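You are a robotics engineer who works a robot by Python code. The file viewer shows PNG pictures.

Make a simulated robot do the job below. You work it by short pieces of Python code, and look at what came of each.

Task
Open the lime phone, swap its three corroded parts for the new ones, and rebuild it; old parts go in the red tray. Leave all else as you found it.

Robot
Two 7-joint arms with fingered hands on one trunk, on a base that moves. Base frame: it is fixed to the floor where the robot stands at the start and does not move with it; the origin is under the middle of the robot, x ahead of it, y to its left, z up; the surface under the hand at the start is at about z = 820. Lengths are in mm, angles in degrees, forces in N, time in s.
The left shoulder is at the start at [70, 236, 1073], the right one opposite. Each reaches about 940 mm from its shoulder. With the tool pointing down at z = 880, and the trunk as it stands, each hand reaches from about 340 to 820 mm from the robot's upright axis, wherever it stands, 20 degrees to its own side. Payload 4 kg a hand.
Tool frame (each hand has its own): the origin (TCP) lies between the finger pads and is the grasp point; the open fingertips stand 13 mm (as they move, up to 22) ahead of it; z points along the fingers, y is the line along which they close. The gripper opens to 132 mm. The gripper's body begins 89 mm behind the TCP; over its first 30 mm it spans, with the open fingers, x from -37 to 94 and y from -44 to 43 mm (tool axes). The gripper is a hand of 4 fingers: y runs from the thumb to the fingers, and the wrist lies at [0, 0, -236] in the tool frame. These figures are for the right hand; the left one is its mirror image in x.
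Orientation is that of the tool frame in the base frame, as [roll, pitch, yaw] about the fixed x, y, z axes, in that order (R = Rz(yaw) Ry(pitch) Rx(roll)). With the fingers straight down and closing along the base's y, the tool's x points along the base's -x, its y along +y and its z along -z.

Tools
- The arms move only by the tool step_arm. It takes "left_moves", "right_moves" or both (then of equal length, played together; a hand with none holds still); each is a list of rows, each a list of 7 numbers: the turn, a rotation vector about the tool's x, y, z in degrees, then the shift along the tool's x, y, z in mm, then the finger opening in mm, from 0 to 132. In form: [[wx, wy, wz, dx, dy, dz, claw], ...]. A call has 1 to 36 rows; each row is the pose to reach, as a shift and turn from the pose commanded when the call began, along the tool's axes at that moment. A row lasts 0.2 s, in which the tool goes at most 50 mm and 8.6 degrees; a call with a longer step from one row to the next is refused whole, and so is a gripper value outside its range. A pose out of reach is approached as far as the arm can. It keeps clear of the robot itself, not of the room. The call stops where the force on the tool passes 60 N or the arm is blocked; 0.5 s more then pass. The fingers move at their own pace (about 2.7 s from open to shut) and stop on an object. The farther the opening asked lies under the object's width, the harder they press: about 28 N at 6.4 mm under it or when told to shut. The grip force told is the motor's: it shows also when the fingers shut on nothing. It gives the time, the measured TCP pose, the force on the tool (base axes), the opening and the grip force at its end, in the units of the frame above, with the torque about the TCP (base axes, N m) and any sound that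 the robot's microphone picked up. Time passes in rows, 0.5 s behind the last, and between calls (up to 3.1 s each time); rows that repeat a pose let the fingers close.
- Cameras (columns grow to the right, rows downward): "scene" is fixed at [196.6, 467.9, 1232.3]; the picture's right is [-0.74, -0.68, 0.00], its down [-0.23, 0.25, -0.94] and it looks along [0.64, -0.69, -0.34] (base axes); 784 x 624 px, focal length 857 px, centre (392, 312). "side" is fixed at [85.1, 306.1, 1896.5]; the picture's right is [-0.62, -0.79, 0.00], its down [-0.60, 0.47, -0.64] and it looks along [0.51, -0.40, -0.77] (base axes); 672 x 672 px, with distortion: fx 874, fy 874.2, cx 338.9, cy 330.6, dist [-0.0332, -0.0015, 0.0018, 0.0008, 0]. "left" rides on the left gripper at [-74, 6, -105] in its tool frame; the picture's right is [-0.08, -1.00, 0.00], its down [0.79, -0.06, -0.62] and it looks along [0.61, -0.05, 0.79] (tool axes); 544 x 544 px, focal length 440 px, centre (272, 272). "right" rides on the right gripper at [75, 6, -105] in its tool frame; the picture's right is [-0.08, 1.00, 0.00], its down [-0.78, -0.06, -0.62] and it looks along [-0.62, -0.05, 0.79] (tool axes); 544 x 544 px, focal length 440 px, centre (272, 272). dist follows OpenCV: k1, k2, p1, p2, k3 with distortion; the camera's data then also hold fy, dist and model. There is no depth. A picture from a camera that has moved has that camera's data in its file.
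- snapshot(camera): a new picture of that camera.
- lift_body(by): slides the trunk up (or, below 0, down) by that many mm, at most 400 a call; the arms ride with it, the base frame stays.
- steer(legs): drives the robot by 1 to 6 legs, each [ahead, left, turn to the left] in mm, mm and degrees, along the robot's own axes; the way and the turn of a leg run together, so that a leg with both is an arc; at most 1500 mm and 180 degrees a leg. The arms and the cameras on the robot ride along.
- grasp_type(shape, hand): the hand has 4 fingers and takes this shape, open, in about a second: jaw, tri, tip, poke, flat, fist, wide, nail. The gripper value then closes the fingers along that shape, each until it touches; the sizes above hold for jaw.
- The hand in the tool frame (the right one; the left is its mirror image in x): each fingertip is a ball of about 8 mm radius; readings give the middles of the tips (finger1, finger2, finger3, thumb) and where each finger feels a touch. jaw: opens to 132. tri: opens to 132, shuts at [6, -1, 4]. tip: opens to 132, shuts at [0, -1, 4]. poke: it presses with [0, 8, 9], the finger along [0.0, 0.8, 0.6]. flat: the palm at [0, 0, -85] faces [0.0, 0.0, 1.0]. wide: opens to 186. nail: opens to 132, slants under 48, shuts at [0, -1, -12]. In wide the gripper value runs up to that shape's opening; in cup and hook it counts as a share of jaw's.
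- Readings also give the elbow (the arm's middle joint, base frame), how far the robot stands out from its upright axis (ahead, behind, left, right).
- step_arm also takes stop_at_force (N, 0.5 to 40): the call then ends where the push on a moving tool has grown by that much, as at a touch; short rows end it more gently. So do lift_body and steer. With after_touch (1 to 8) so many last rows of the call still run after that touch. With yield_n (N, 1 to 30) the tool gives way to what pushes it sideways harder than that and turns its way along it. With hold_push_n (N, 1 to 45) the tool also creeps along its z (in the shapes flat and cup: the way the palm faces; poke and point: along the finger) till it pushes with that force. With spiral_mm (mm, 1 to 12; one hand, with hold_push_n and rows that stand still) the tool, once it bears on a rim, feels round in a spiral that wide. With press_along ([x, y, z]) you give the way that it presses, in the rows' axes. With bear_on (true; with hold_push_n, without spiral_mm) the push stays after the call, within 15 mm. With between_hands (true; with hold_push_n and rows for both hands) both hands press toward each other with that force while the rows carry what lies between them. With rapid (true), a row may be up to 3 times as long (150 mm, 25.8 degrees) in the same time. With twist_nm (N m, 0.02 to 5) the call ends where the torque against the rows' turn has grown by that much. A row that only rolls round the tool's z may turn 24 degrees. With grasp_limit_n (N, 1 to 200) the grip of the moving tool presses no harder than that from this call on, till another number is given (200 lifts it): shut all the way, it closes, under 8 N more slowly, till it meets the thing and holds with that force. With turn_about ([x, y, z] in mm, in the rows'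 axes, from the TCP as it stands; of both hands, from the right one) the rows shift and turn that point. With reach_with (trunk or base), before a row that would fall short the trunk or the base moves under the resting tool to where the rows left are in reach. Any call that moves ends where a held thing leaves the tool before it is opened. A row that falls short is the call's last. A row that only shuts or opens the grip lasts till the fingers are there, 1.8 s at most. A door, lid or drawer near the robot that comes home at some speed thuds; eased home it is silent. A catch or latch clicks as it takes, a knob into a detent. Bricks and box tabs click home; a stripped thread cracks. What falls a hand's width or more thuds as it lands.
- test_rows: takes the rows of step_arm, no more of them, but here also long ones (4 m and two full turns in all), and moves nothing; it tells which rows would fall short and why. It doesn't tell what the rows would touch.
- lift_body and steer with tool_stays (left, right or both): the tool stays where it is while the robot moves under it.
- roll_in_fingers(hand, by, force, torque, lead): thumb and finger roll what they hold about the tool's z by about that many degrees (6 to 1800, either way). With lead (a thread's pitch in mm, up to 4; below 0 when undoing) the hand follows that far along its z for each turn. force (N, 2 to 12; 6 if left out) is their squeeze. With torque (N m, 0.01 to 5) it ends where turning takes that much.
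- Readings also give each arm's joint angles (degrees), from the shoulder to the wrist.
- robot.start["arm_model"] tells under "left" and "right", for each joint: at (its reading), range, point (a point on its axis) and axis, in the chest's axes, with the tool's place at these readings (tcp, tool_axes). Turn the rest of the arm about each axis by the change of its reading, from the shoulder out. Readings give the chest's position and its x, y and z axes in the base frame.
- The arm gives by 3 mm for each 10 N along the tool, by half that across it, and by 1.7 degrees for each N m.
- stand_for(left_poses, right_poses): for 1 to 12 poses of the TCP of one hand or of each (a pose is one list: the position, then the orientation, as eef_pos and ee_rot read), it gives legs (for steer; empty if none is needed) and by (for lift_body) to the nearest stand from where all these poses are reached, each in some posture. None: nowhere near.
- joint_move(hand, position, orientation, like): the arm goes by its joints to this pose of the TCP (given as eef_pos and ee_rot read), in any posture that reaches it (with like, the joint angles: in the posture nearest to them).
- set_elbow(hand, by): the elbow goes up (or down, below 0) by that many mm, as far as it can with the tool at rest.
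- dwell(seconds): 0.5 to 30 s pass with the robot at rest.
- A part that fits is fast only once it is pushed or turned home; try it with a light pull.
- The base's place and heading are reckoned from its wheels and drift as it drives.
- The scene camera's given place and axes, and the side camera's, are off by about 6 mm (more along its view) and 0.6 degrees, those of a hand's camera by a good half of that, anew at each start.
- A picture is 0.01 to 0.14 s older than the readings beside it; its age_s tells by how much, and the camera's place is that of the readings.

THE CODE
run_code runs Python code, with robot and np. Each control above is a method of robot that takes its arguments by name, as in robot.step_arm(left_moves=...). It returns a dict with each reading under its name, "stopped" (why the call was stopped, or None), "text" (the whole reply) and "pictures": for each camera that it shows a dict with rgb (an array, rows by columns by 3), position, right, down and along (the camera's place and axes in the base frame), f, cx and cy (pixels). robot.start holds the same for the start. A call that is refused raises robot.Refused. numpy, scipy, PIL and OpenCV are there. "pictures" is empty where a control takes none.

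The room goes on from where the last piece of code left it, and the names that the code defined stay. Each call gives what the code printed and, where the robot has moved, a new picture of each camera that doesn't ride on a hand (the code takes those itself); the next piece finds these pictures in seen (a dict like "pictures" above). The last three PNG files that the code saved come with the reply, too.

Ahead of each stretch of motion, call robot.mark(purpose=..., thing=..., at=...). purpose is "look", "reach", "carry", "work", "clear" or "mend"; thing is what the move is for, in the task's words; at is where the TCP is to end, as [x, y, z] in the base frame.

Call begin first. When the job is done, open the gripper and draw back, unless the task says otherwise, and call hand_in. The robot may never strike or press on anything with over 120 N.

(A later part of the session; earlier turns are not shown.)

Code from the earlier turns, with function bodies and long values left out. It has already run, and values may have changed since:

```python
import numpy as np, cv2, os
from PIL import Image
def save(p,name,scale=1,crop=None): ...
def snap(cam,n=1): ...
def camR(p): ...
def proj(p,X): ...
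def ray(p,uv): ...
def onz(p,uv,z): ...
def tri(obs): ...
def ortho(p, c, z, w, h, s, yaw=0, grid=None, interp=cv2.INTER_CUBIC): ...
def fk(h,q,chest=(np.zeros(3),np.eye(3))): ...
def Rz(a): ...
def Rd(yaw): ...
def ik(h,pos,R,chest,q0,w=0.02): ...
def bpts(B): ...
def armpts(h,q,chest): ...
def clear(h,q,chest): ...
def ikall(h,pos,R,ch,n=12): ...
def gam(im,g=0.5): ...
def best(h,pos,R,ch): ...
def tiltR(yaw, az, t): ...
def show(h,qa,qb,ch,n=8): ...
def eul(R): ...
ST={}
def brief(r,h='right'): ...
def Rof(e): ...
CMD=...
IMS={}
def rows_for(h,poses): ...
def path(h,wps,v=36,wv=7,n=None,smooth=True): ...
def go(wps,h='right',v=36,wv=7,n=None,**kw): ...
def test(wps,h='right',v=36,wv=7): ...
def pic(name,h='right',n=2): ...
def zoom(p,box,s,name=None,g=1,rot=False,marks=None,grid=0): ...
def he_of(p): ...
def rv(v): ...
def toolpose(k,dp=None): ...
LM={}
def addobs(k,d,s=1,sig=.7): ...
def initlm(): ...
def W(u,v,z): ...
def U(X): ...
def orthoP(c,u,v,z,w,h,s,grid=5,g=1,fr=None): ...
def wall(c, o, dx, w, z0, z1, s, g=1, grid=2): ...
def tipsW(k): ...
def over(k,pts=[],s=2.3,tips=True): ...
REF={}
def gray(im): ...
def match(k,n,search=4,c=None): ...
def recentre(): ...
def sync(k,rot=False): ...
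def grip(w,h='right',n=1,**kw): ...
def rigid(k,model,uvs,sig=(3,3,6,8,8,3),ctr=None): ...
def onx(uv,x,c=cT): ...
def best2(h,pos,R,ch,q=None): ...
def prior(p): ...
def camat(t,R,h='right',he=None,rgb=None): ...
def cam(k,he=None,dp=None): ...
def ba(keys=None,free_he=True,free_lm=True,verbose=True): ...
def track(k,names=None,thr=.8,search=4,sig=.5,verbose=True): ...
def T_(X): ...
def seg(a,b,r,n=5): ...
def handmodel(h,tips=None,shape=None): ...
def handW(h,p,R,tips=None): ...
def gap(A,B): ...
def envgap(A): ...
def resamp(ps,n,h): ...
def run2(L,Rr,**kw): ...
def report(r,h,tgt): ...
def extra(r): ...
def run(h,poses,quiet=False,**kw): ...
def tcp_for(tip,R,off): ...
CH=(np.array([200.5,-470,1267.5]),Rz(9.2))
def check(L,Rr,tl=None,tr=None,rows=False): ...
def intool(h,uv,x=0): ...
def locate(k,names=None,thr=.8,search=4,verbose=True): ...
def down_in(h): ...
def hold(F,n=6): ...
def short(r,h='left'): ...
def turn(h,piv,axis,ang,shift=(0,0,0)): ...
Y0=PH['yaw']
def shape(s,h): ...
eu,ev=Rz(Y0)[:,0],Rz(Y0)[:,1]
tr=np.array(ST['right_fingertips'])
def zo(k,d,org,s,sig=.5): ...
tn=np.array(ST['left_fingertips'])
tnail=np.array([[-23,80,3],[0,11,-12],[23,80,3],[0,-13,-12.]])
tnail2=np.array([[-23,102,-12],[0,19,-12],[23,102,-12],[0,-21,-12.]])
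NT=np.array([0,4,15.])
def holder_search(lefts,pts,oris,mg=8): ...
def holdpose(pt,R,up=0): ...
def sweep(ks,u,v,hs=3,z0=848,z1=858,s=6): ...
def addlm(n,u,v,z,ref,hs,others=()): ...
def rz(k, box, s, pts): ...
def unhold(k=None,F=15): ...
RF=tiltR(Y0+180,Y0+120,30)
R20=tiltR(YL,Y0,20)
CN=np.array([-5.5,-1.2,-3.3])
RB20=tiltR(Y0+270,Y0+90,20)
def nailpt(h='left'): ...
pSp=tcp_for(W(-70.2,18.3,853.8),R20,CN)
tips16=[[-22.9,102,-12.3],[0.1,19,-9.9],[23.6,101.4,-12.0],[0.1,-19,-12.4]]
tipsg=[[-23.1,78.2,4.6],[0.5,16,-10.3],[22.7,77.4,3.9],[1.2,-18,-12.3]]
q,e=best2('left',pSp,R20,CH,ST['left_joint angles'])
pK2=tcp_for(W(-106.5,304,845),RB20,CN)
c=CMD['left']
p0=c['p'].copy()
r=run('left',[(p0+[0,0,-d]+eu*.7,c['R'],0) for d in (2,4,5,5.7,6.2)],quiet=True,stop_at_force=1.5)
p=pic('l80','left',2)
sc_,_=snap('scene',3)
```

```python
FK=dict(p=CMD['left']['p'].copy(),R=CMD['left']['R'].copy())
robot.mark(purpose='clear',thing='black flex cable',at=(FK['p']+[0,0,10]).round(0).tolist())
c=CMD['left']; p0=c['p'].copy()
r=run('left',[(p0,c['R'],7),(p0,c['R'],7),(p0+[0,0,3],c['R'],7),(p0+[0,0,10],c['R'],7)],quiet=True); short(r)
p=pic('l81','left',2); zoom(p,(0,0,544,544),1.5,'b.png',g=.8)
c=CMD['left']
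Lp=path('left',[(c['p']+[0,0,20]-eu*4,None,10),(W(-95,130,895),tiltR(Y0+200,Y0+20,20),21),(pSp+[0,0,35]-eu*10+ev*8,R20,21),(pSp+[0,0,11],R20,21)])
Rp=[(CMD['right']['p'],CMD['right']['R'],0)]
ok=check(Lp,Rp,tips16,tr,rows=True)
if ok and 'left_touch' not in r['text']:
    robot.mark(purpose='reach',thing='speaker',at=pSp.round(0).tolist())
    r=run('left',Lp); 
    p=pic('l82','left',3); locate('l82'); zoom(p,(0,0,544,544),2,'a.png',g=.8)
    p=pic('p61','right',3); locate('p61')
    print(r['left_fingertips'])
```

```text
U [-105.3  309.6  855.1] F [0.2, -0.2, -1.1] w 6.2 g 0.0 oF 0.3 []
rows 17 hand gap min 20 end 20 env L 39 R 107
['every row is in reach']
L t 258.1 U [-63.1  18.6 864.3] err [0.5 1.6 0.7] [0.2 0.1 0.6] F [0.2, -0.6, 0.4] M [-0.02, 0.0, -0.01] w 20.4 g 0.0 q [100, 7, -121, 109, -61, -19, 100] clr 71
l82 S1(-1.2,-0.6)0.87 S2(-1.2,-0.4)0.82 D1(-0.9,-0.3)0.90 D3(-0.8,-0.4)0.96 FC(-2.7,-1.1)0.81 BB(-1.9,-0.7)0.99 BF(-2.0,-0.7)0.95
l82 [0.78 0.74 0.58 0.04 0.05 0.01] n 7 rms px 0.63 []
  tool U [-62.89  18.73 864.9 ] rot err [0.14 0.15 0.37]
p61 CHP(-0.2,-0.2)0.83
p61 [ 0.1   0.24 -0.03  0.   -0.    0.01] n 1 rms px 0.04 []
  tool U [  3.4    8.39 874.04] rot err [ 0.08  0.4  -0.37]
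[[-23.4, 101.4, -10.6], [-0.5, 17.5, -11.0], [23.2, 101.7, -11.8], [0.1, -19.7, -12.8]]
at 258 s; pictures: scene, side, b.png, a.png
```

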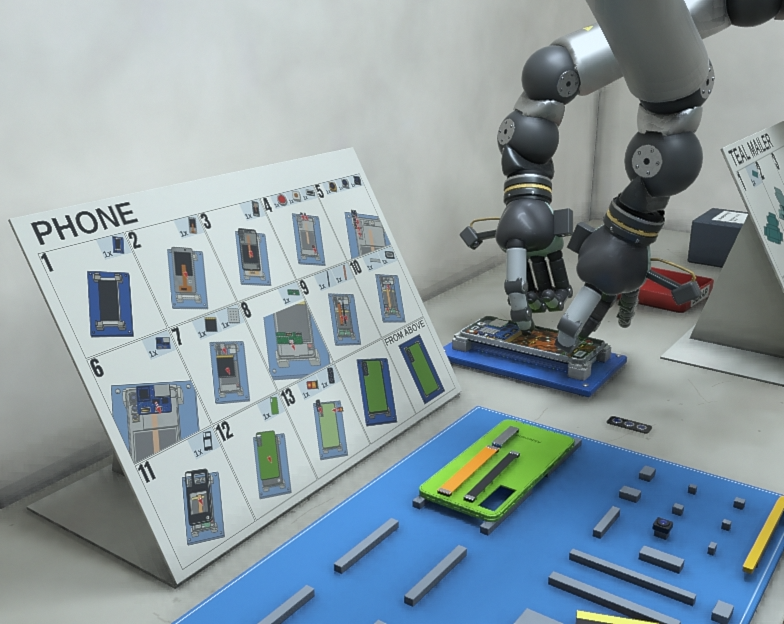

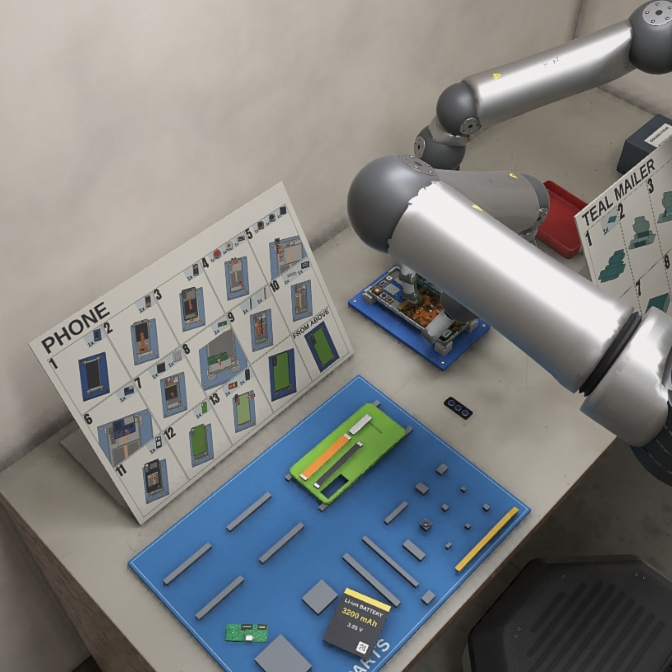

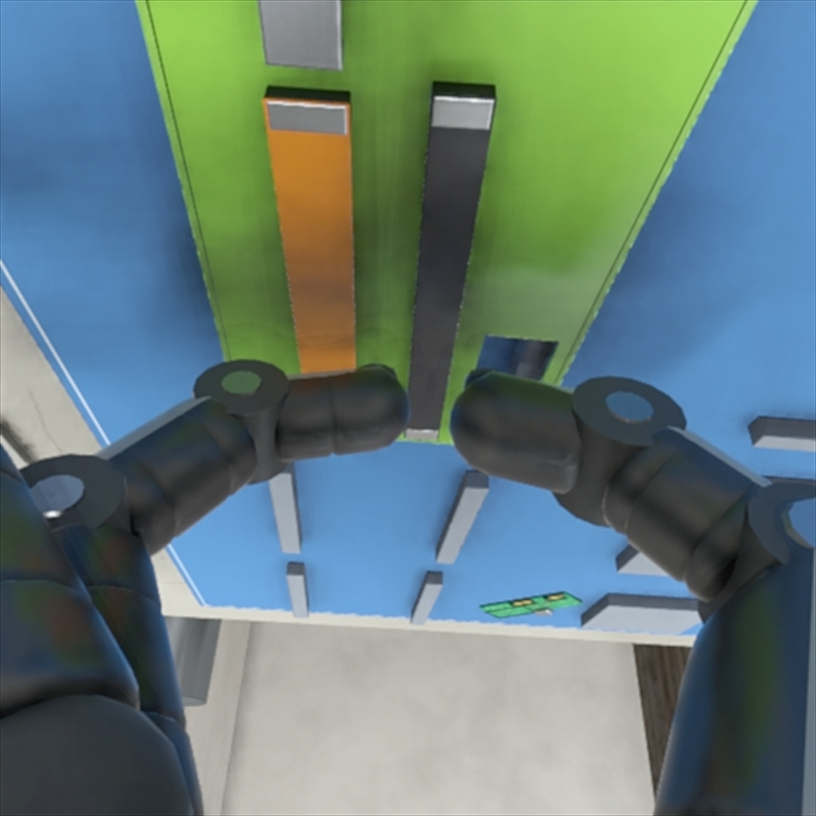

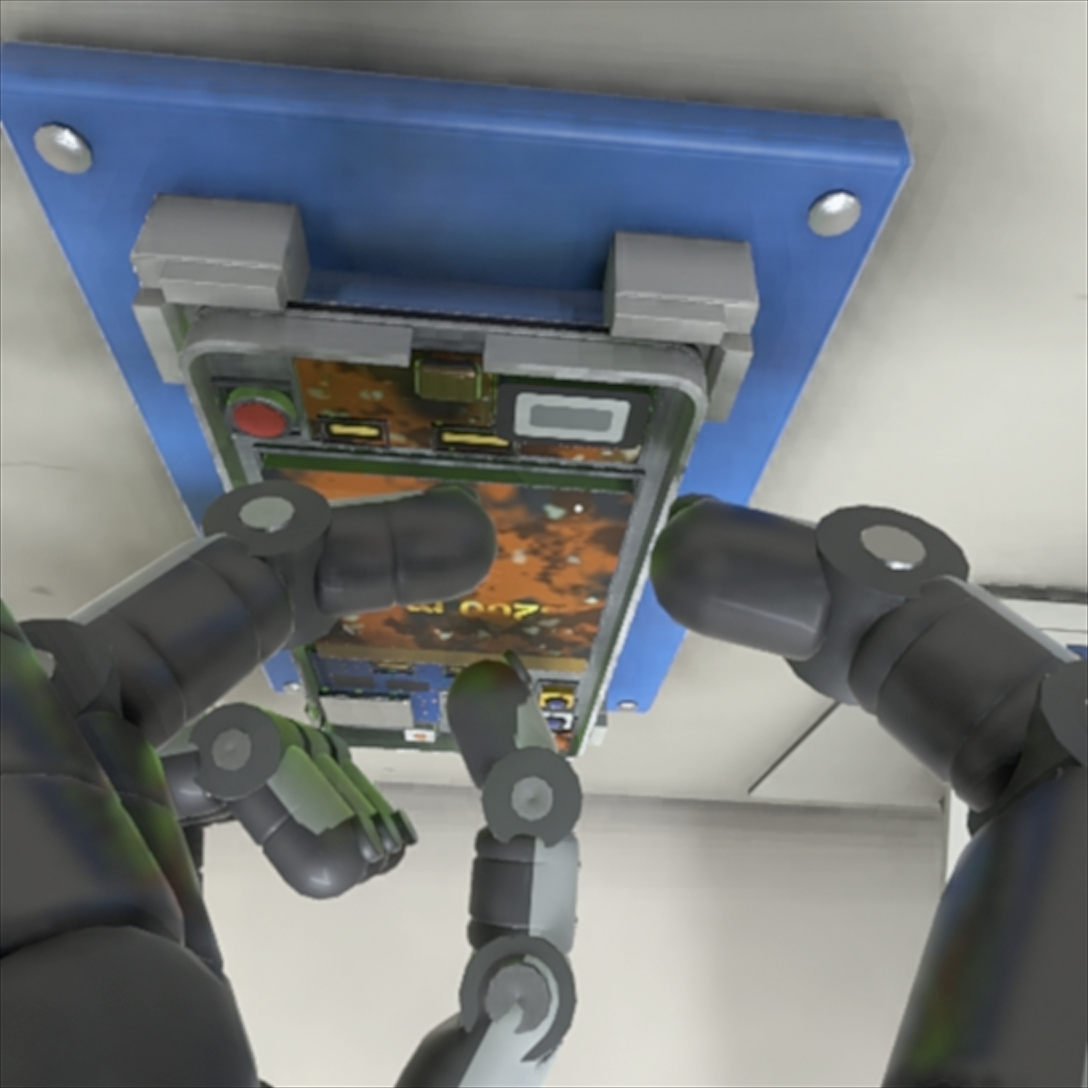

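```python
locate('l78',verbose=False); locate('l66',verbose=False); locate('l67',verbose=False)
ks=['l53','l67','l71','l82']
for k in ks: print(k,U(toolpose(k)[0]).round(1))
print('vib',sweep(['l53','l67','l71','l78','l82'],-61.5,-28.5,3.5), 'spk',sweep(['l53','l67','l82'],-70,18,5))
ims=[orthoP(cam(k),-68,0,854.6,84,32,12,g=.7) for k in ('l53','l67','l82')]
Image.fromarray(np.vstack(ims)).save('a.png')
zoom(IMS['l82'],(170,150,370,270),5,'b.png',g=.7)
```

```text
l53 [-14.4   5.2 860.9]
l67 [ -8.2   2.5 860.1]
l71 [ -8.3 -19.3 861.3]
l82 [-62.9  18.7 864.9]
vib (np.float64(851.0), 0.72) spk (np.float64(854.9), 0.97)
at 258 s; pictures: a.png, b.png
```

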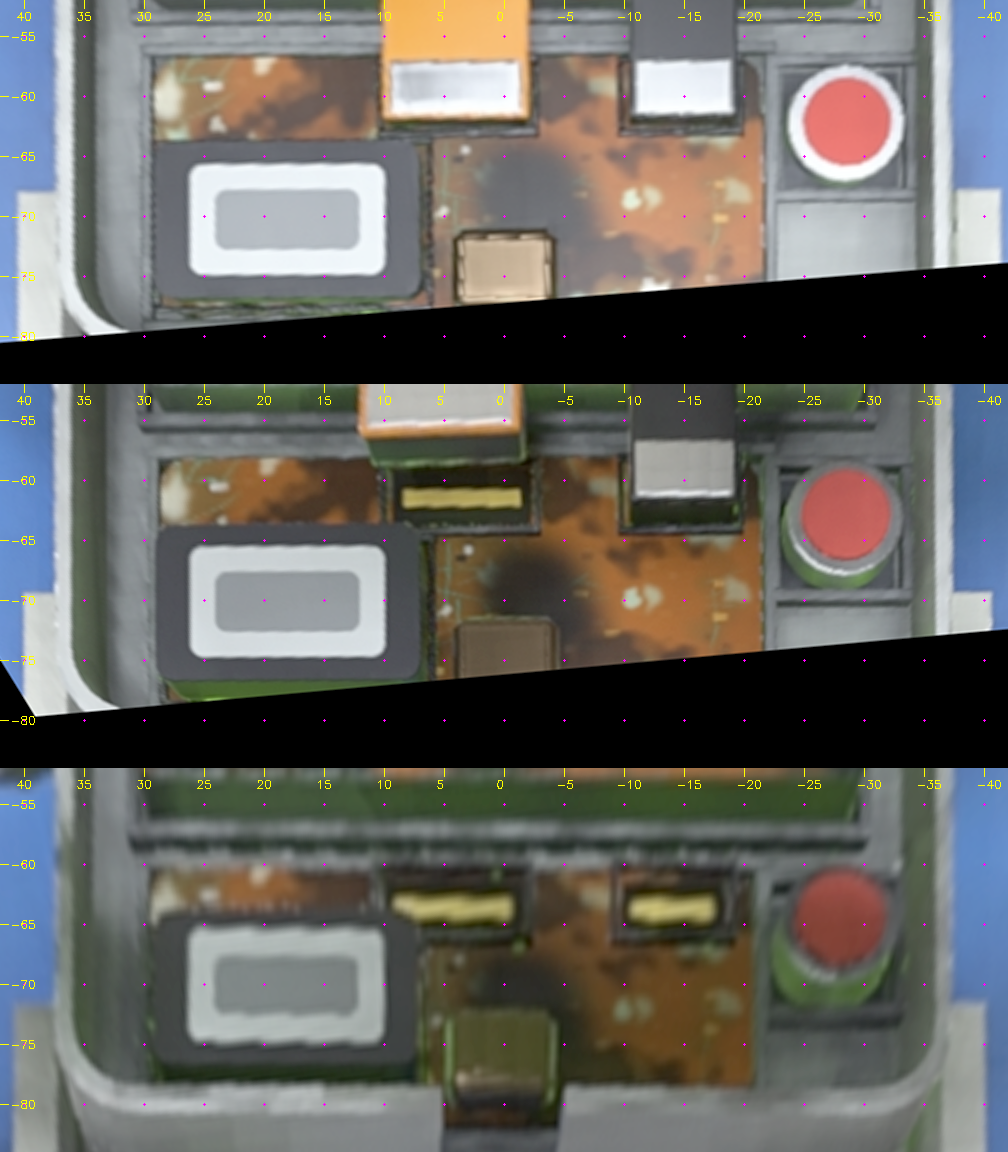

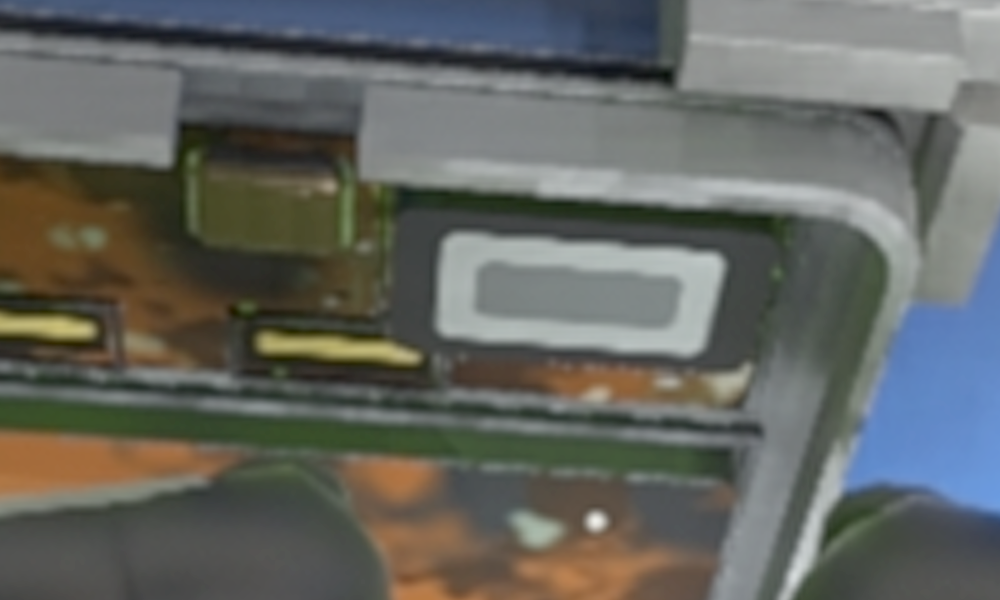

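```python
X,e=tri([(cam(k),proj(cam(k),W(u,v,854.6))) for k,u,v in (('l53',-62.1,-28.5),('l67',-62.8,-28.5),('l82',-64.6,-28.0))]); print(U(X),e)
addlm('VB',*U(X),'l67',3.6,['l53','l71','l82'])
pSp=tcp_for(W(-70.2,18.1,853.8),R20,CN)
sync('l82'); 
CMD['left']['p']=(CMD['left']['p']+IMS['l82']['cmd'][0])/2*0+CMD['left']['p']
robot.mark(purpose='reach',thing='speaker',at=pSp.round(0).tolist())
pH0=holdpose((0,10,854.1),RF,.5)
a=CMD['right']['p'].copy()
r=run2([(pSp+[0,0,d],R20,21) for d in (8,5,3,2)],[(a+(pH0-a)*s,RF,0) for s in (.3,.6,.85,1)])
r=hold(22,8)
p=pic('l83','left',3); locate('l83'); zoom(p,(170,170,410,330),4.2,'a.png',g=.7)
```

```text
[-61.41 -29.1  852.17] [array([-0.2,  0.4]), array([ 0.2, -1. ]), array([0. , 0.3])]
l53 
l71 VB(0.1,0.1)0.81
l82 
sync [0.75 1.77 1.32] [0.14 0.15 0.37]
L t 259.6 U [-62.8  16.2 854.2] err [ 1.2 -0.6 -0.4] [0.2 0.1 0.6] F [0.2, -0.2, 0.7] M [-0.03, -0.01, -0.03] w 20.4 g 0.0 q [99, 6, -122, 108, -61, -20, 99] clr 69
R t 259.6 U [  3.5   8.1 868.8] err [ 0.6 -0.6 -0.1] [ 0.1  0.6 -0.5] F [-0.7, 0.0, 0.2] M [0.01, -0.04, -0.03] w 0.1 g 0.2 q [91, 15, -115, 71, -48, 34, -114] clr 117
   >> right_touch: [-, -, -, [5.9, 3.3, 14.4]]
R t 261.6 U [  4.1   8.4 868.3] err [ 1.1 -0.2 -0.6] [ 0.6  0.4 -0.4] F [-4.1, -3.8, 23.3] M [0.01, 0.04, 0.03] w 0.1 g 0.0 q [90, 15, -116, 70, -48, 35, -115] clr 114
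   >> left_mean force: [0.07, -0.08, 0.26]
   >> right_mean force: [-3.06, -2.39, 19.61]
   >> right_still pressing with: 22
   >> right_touch: [-, -, -, [6.3, 3.1, 13.5]]
l83 S1(0.5,0.4)0.84 D3(1.7,0.2)0.86 BB(0.2,0.4)0.98 BC(0.1,0.4)0.89 BD(-0.1,0.2)0.86 BF(0.1,0.3)0.93
l83 [-0.17 -0.39  0.06 -0.03  0.05  0.03] n 6 rms px 0.37 []
  tool U [-63.75  16.06 855.18] rot err [0.08 0.05 0.37]
at 262 s; pictures: scene, side, a.png
```

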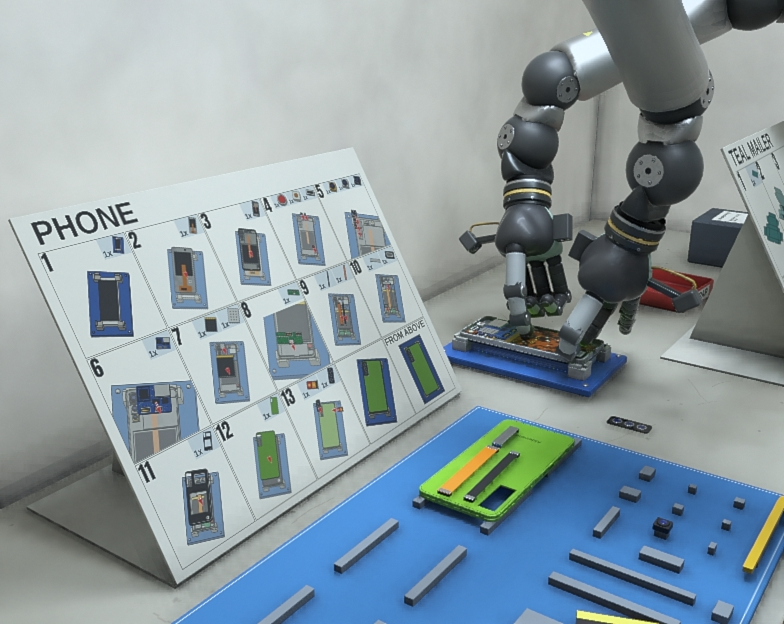

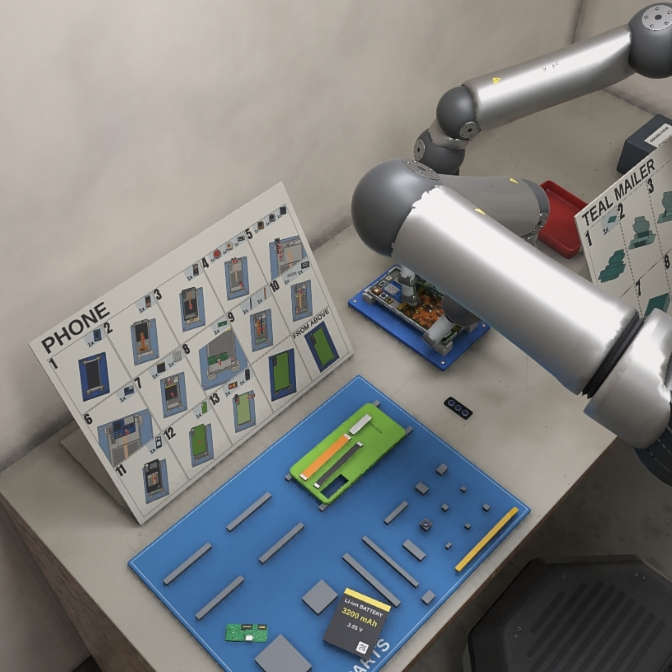

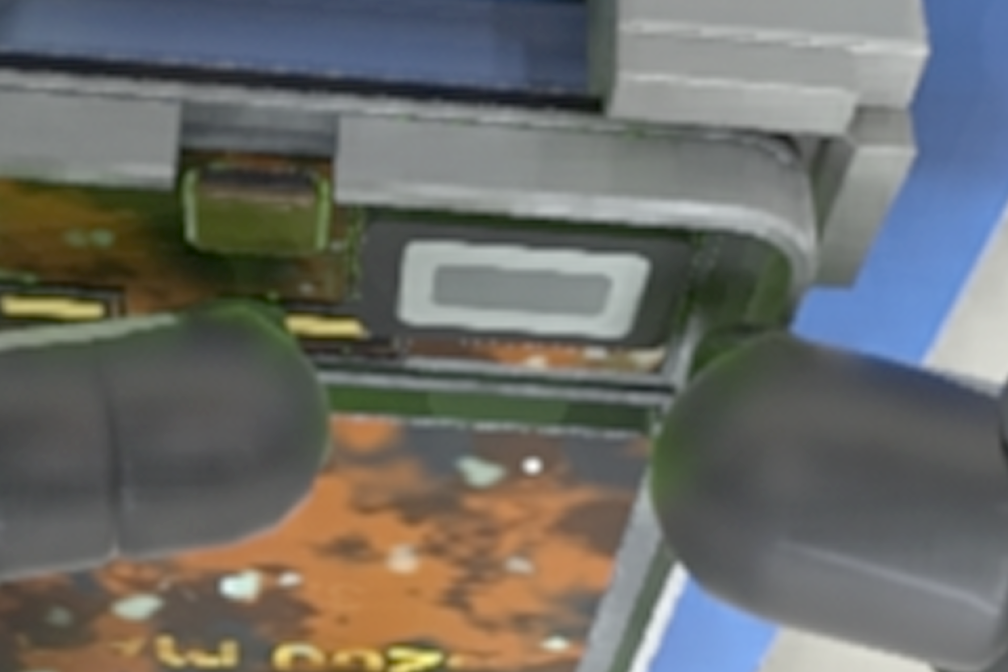

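```python
sync('l83')
t=pSp-ev*.3
r=run('left',[(t+[0,0,1.2],R20,21),(t+[0,0,0],R20,21)],quiet=True); short(r)
c=CMD['left']
r=run('left',[(c['p'],R20,21)]*5,quiet=True,hold_push_n=3,press_along=down_in('left')); short(r)
p=pic('l84','left',3); locate('l84'); zoom(p,(170,170,410,330),4.2,'a.png',g=.7); print(r['left_fingertips'])
```

```text
sync [ 0.27 -0.8   0.59] [0.08 0.05 0.37]
U [-63.5  17.9 854. ] F [0.0, 0.6, 3.0] w 21.1 g 0.0 oF 21.2 ['left_touch: [-, -, -, [-5.6, -19.5, -4.0]]']
U [-63.3  17.9 853.2] F [-0.8, -1.4, 3.9] w 21.1 g 0.0 oF 19.8 ['left_mean force: [-0.24, 0.0, 3.63]', 'left_touch: [-, -, -, [-6.4, -17.8, -3.1]]']
l84 S1(-0.3,0.4)0.83 D3(-1.5,0.5)0.84 BB(-1.0,0.6)0.98 BC(-1.4,0.8)0.90 BD(-1.4,0.8)0.87 BF(-1.2,0.6)0.93
l84 [ 0.1  -0.65  0.59  0.01  0.02  0.04] n 7 rms px 0.23 []
  tool U [-63.76  17.04 854.25] rot err [0.19 0.05 0.41]
[[-23.4, 101.4, -10.6], [-0.5, 17.5, -11.0], [23.2, 101.7, -11.8], [0.0, -20.2, -11.5]]
at 264 s; pictures: scene, side, a.png
```

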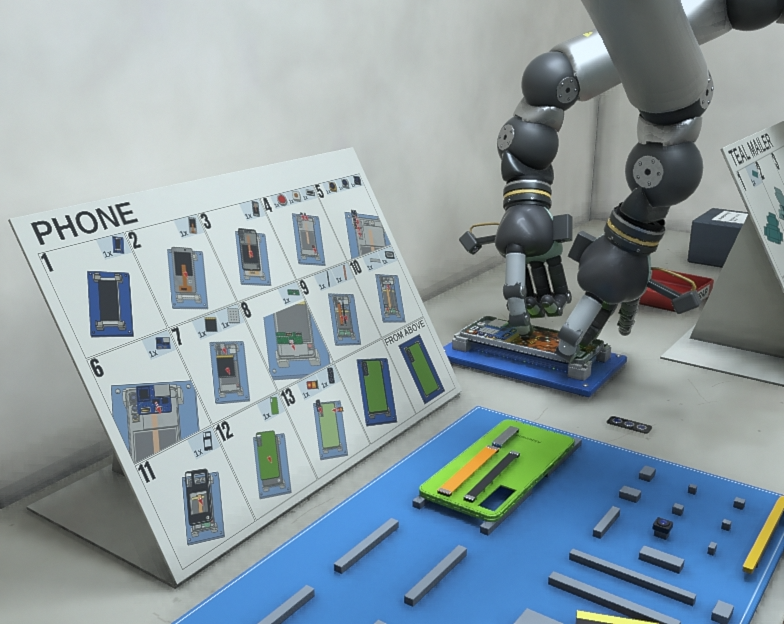

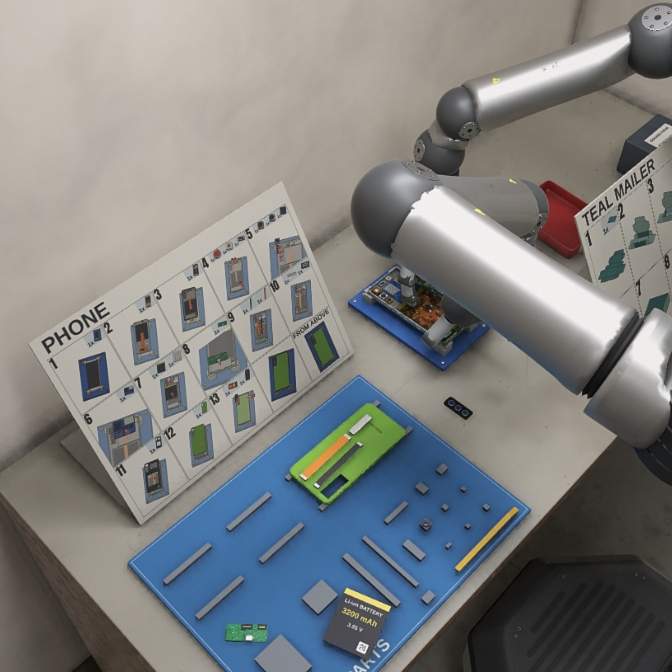

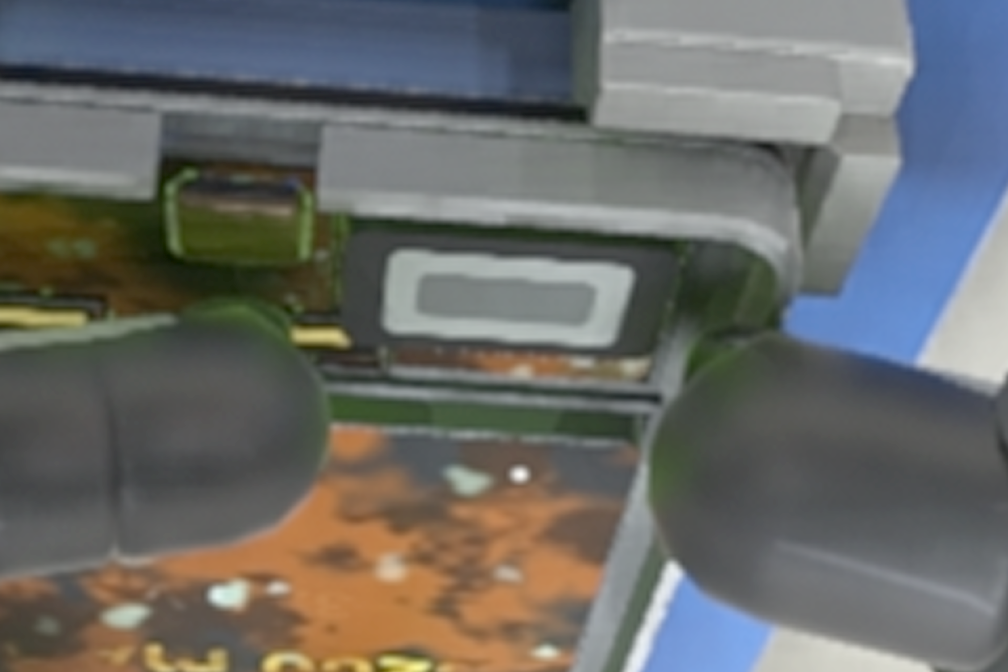

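```python
c=CMD['left']
r=run('left',[(c['p'],R20,17.6)]*2,quiet=True); short(r)
p=pic('l85','left',3); locate('l85'); zoom(p,(220,200,360,280),7.2,'a.png',g=.6); print(r['left_fingertips'])
```

```text
U [-63.4  17.7 851.4] F [-1.2, -2.2, 2.0] w 17.7 g 0.2 oF 21.6 ['left_mean force: [-0.5, -0.97, 1.78]', 'left_touch: [-, -, -, [-5.7, -14.8, -5.0]]']
l85 S1(0.5,1.2)0.85 BB(0.7,1.2)0.99 BC(0.8,1.1)0.90 BD(0.8,0.8)0.89 BF(0.7,1.1)0.93
l85 [ 0.06 -1.05 -0.3  -0.    0.    0.01] n 5 rms px 0.21 []
  tool U [-63.51  16.49 852.52] rot err [0.14 0.05 0.35]
[[-23.4, 103.2, -12.1], [-0.1, 17.3, -10.5], [23.2, 101.7, -11.8], [0.2, -16.3, -14.2]]
at 265 s; pictures: scene, side, a.png
```

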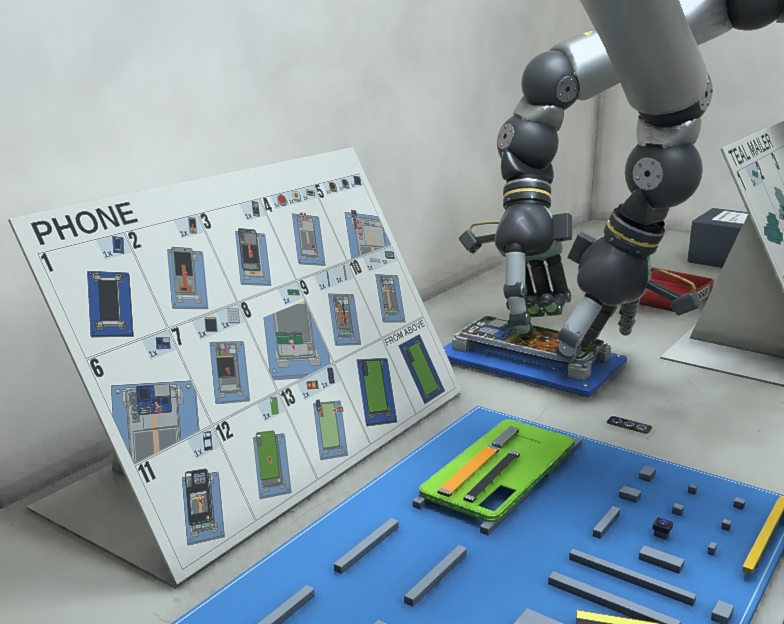

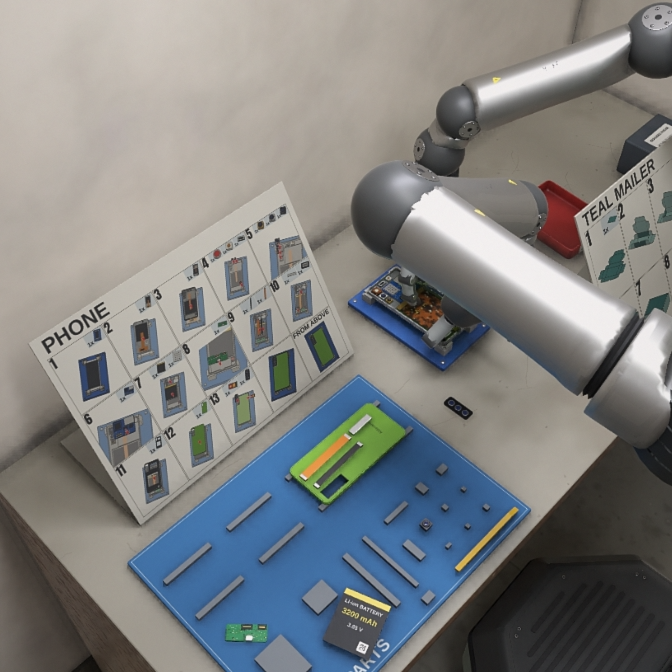

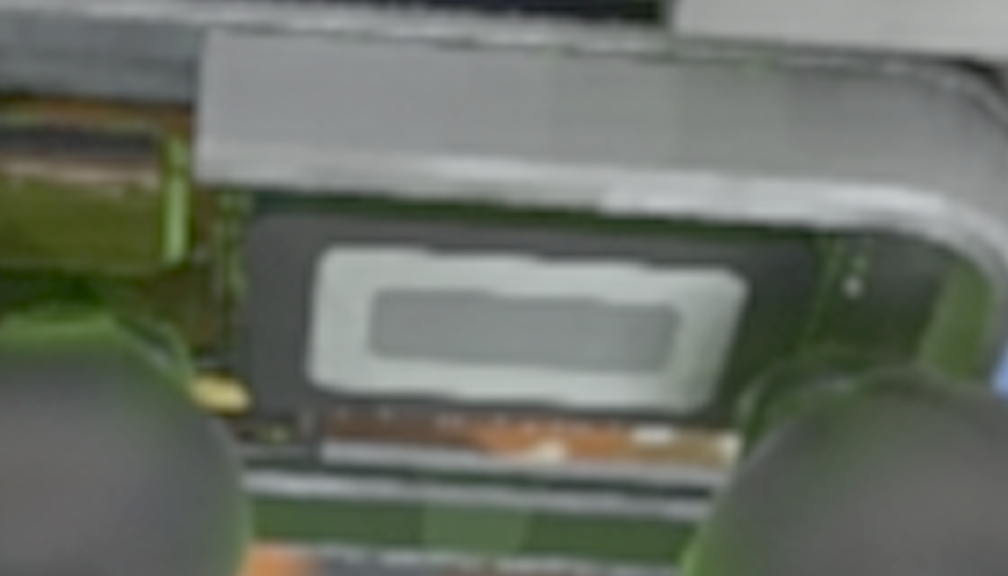

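```python
sync('l85')
robot.mark(purpose='mend',thing='speaker',at=(pSp+[0,0,26]).round(0).tolist())
CT=np.array([-5.5,-1.0,14.0])
pSt=tcp_for(W(-70.2,18.1,853.0),R20,CT); print(U(pSt))
c=CMD['left']; p0=c['p'].copy()
up=pSt+[0,0,12]
r=run('left',[(p0+[0,0,4],R20,17.6),(p0+(up-p0)*.5,R20,17.6),(up,R20,17.6)],quiet=True); short(r)
r=shape('tip','left')
r=run('left',[(up,R20,10)]*2,quiet=True); short(r); print(r['left_fingertips'])
p=pic('l86','left',3); locate('l86'); zoom(p,(130,130,430,400),3.5,'a.png',g=.6)
```

```text
sync [-0.03 -1.39 -0.68] [0.14 0.05 0.35]
[-69.82  17.1  868.04]
U [-69.2  19.  879.6] F [-0.9, -0.6, 0.0] w 18.7 g 0.1 oF 18.6 []
U [-69.4  19.1 879.7] F [0.1, 0.0, -0.6] w 9.5 g 0.0 oF 23.4 ['left_mean force: [0.25, 0.13, -0.04]']
[[-23.0, 98.6, -9.2], [0.3, 13.2, 5.2], [22.8, 101.2, -11.0], [0.0, -15.5, 4.1]]
l86 S1(0.2,0.1)0.87 S2(0.1,-0.4)0.91 D1(0.9,-0.9)0.88 FC(0.3,-0.4)0.81 BB(0.3,0.0)0.98 BF(0.3,-0.0)0.94
l86 [ 0.23  0.09 -0.43  0.07 -0.02  0.07] n 6 rms px 0.31 []
  tool U [-70.22  18.34 879.99] rot err [0.2  0.03 0.39]
at 271 s; pictures: scene, side, a.png
```

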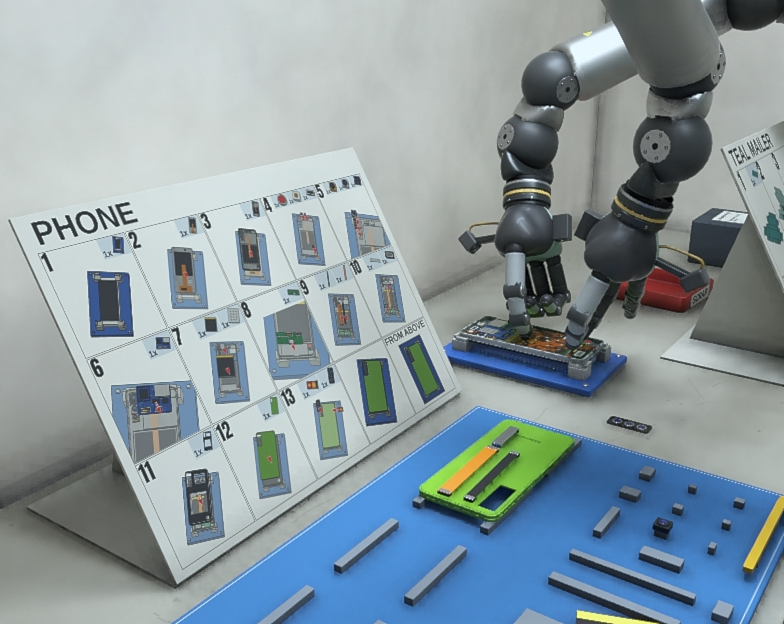

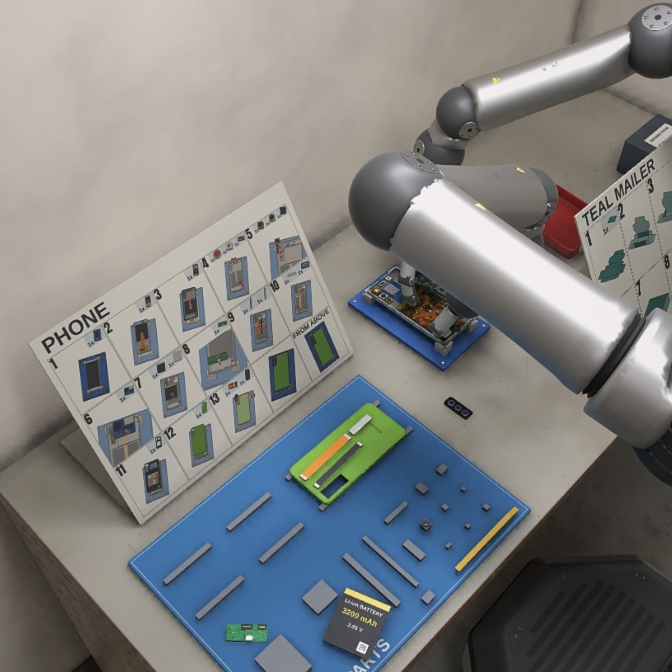

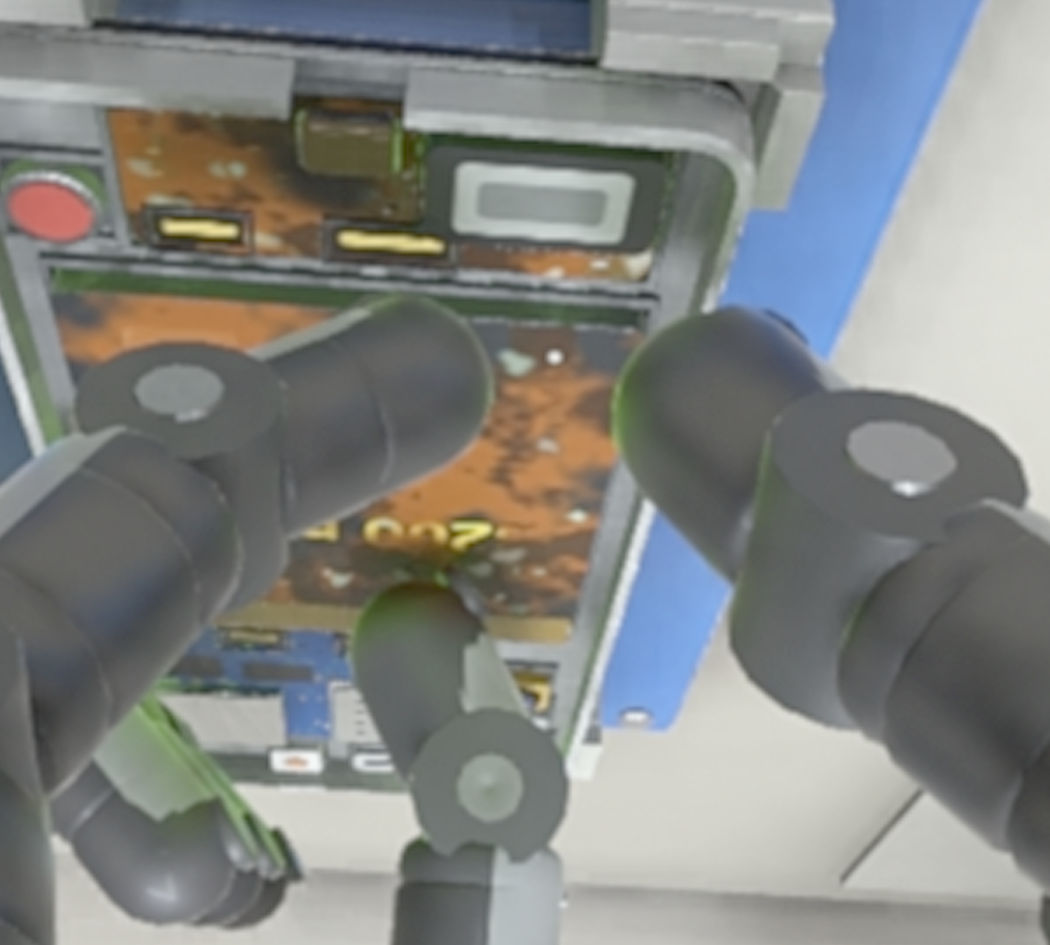

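```python
p=pic('l86b','left',6)
zoom(p,(190,195,390,275),5.2,'a.png',g=.55,grid=10)
sc_,_=snap('scene',4); zoom(sc_,(540,290,640,370),10,'b.png',g=.7)
p2=pic('p62','right',3); zoom(p2,(0,0,544,544),2,'c.png',g=.7)
for uv,x in (((240,215),-5),((350.6,218.6),-6.2),((215,227),-5),((358,226),-6.2)): print(intool('left',uv,x).round(1))
```

```text
[-5. 14. 11.]
[ -6.2 -20.1  11.4]
[-5.  20.8  3.3]
[ -6.2 -21.8   7.4]
at 271 s; pictures: a.png, b.png, c.png
```

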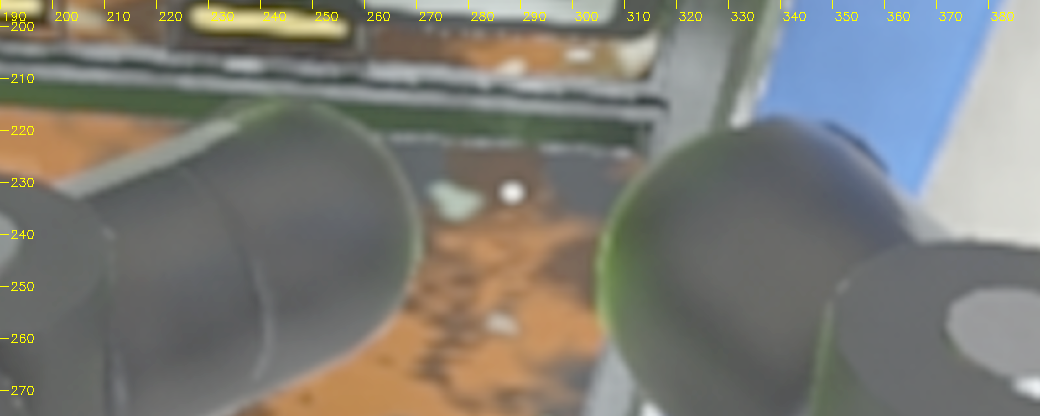

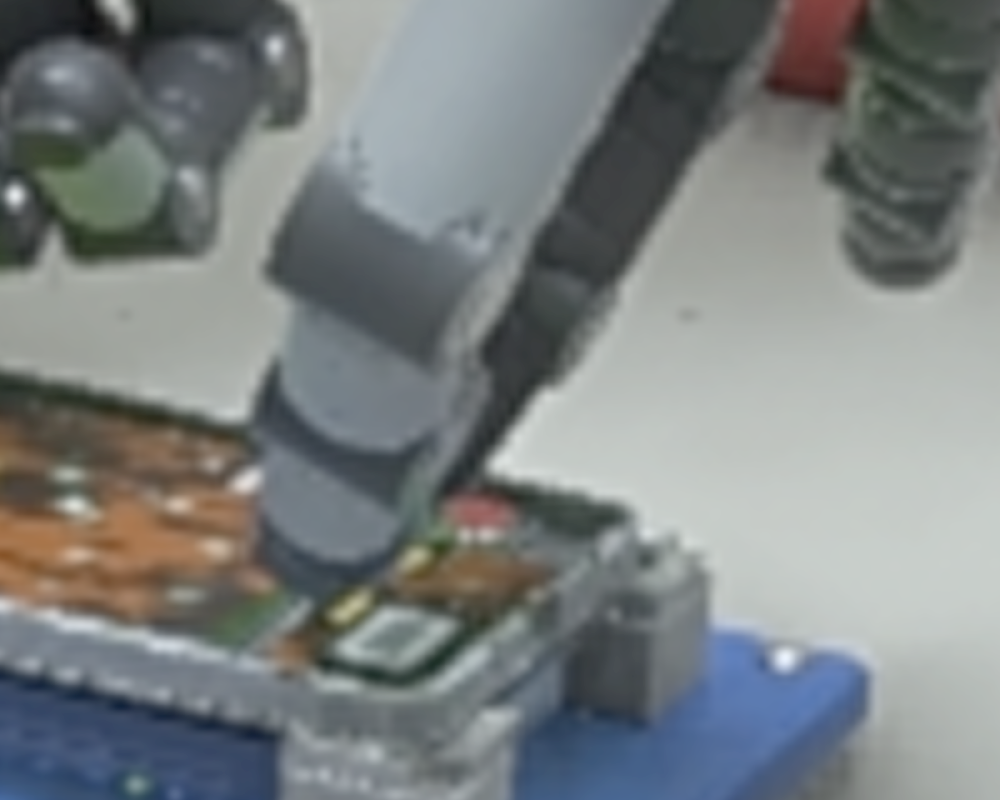

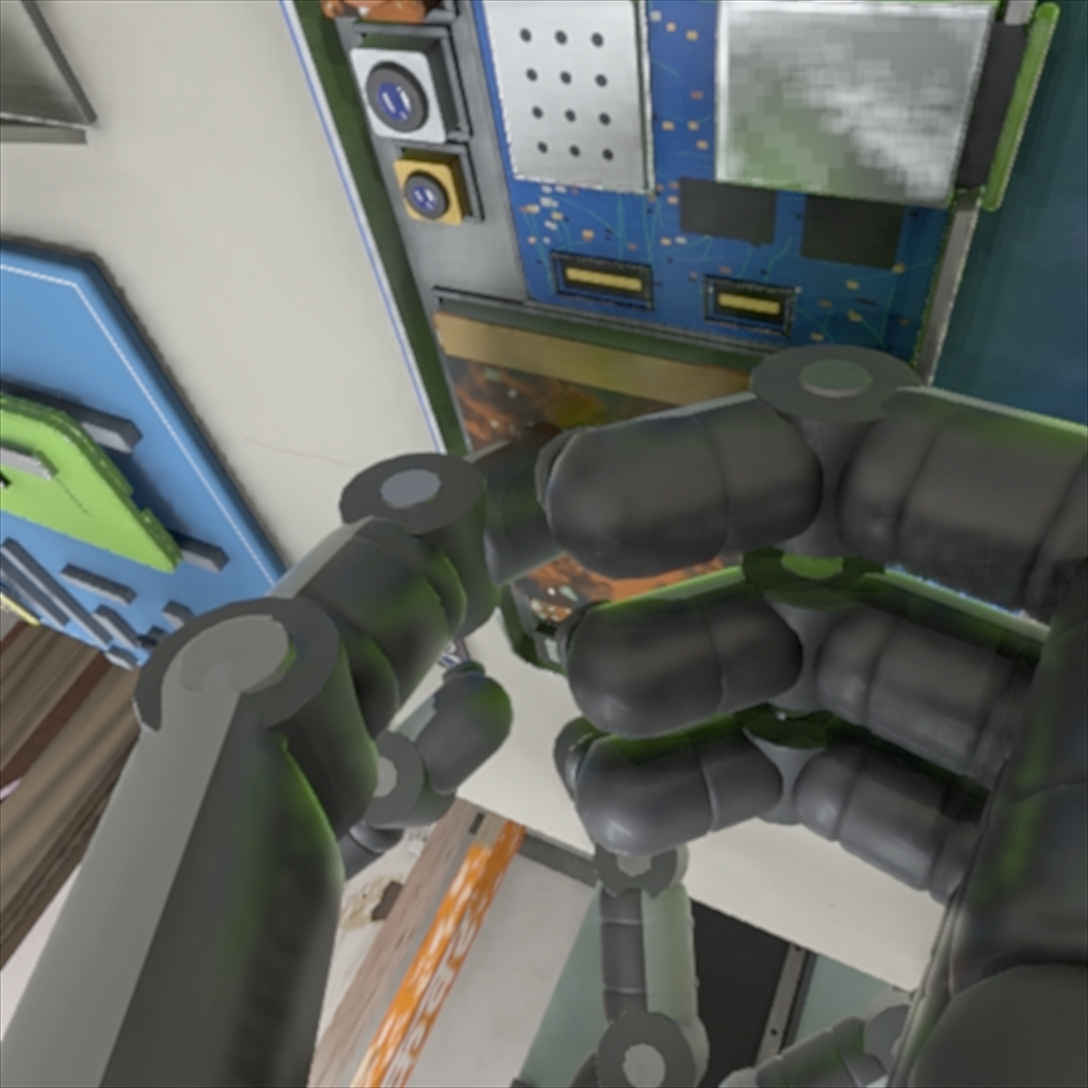

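```python
CT=np.array([-5.6,-3.2,14.3])
pSt=tcp_for(W(-70.2,18.1,852.6),R20,CT); print(U(pSt))
sync('l86')
robot.mark(purpose='reach',thing='speaker',at=pSt.round(0).tolist())
t=pSt+ev*.4
r=run('left',[(t+[0,0,d],R20,6.8) for d in (9,6,4,3)],quiet=True); short(r)
p=pic('l87','left',3); locate('l87'); zoom(p,(190,165,390,275),5.2,'a.png',g=.55,grid=10); print(r['left_fingertips'])
```

```text
[-69.83  14.9  867.95]
sync [-0.58  1.16 -0.04] [0.2  0.03 0.39]
U [-68.4  16.2 868.8] F [1.7, -0.1, -0.3] w 6.8 g 0.1 oF 22.3 []
l87 S1(-0.2,0.6)0.87 S2(-0.3,0.4)0.92 D1(0.1,0.1)0.88 BB(-0.4,0.6)0.89 BC(-0.5,0.7)0.89 BF(-0.5,0.6)0.93
l87 [ 0.51 -0.52 -0.05  0.07 -0.02  0.03] n 6 rms px 0.38 []
  tool U [-68.53  15.4  869.86] rot err [0.2  0.03 0.36]
[[-23.4, 102.0, -11.8], [-0.1, 10.8, 5.3], [22.6, 101.2, -10.3], [-0.3, -12.7, 2.5]]
at 273 s; pictures: scene, side, a.png
```

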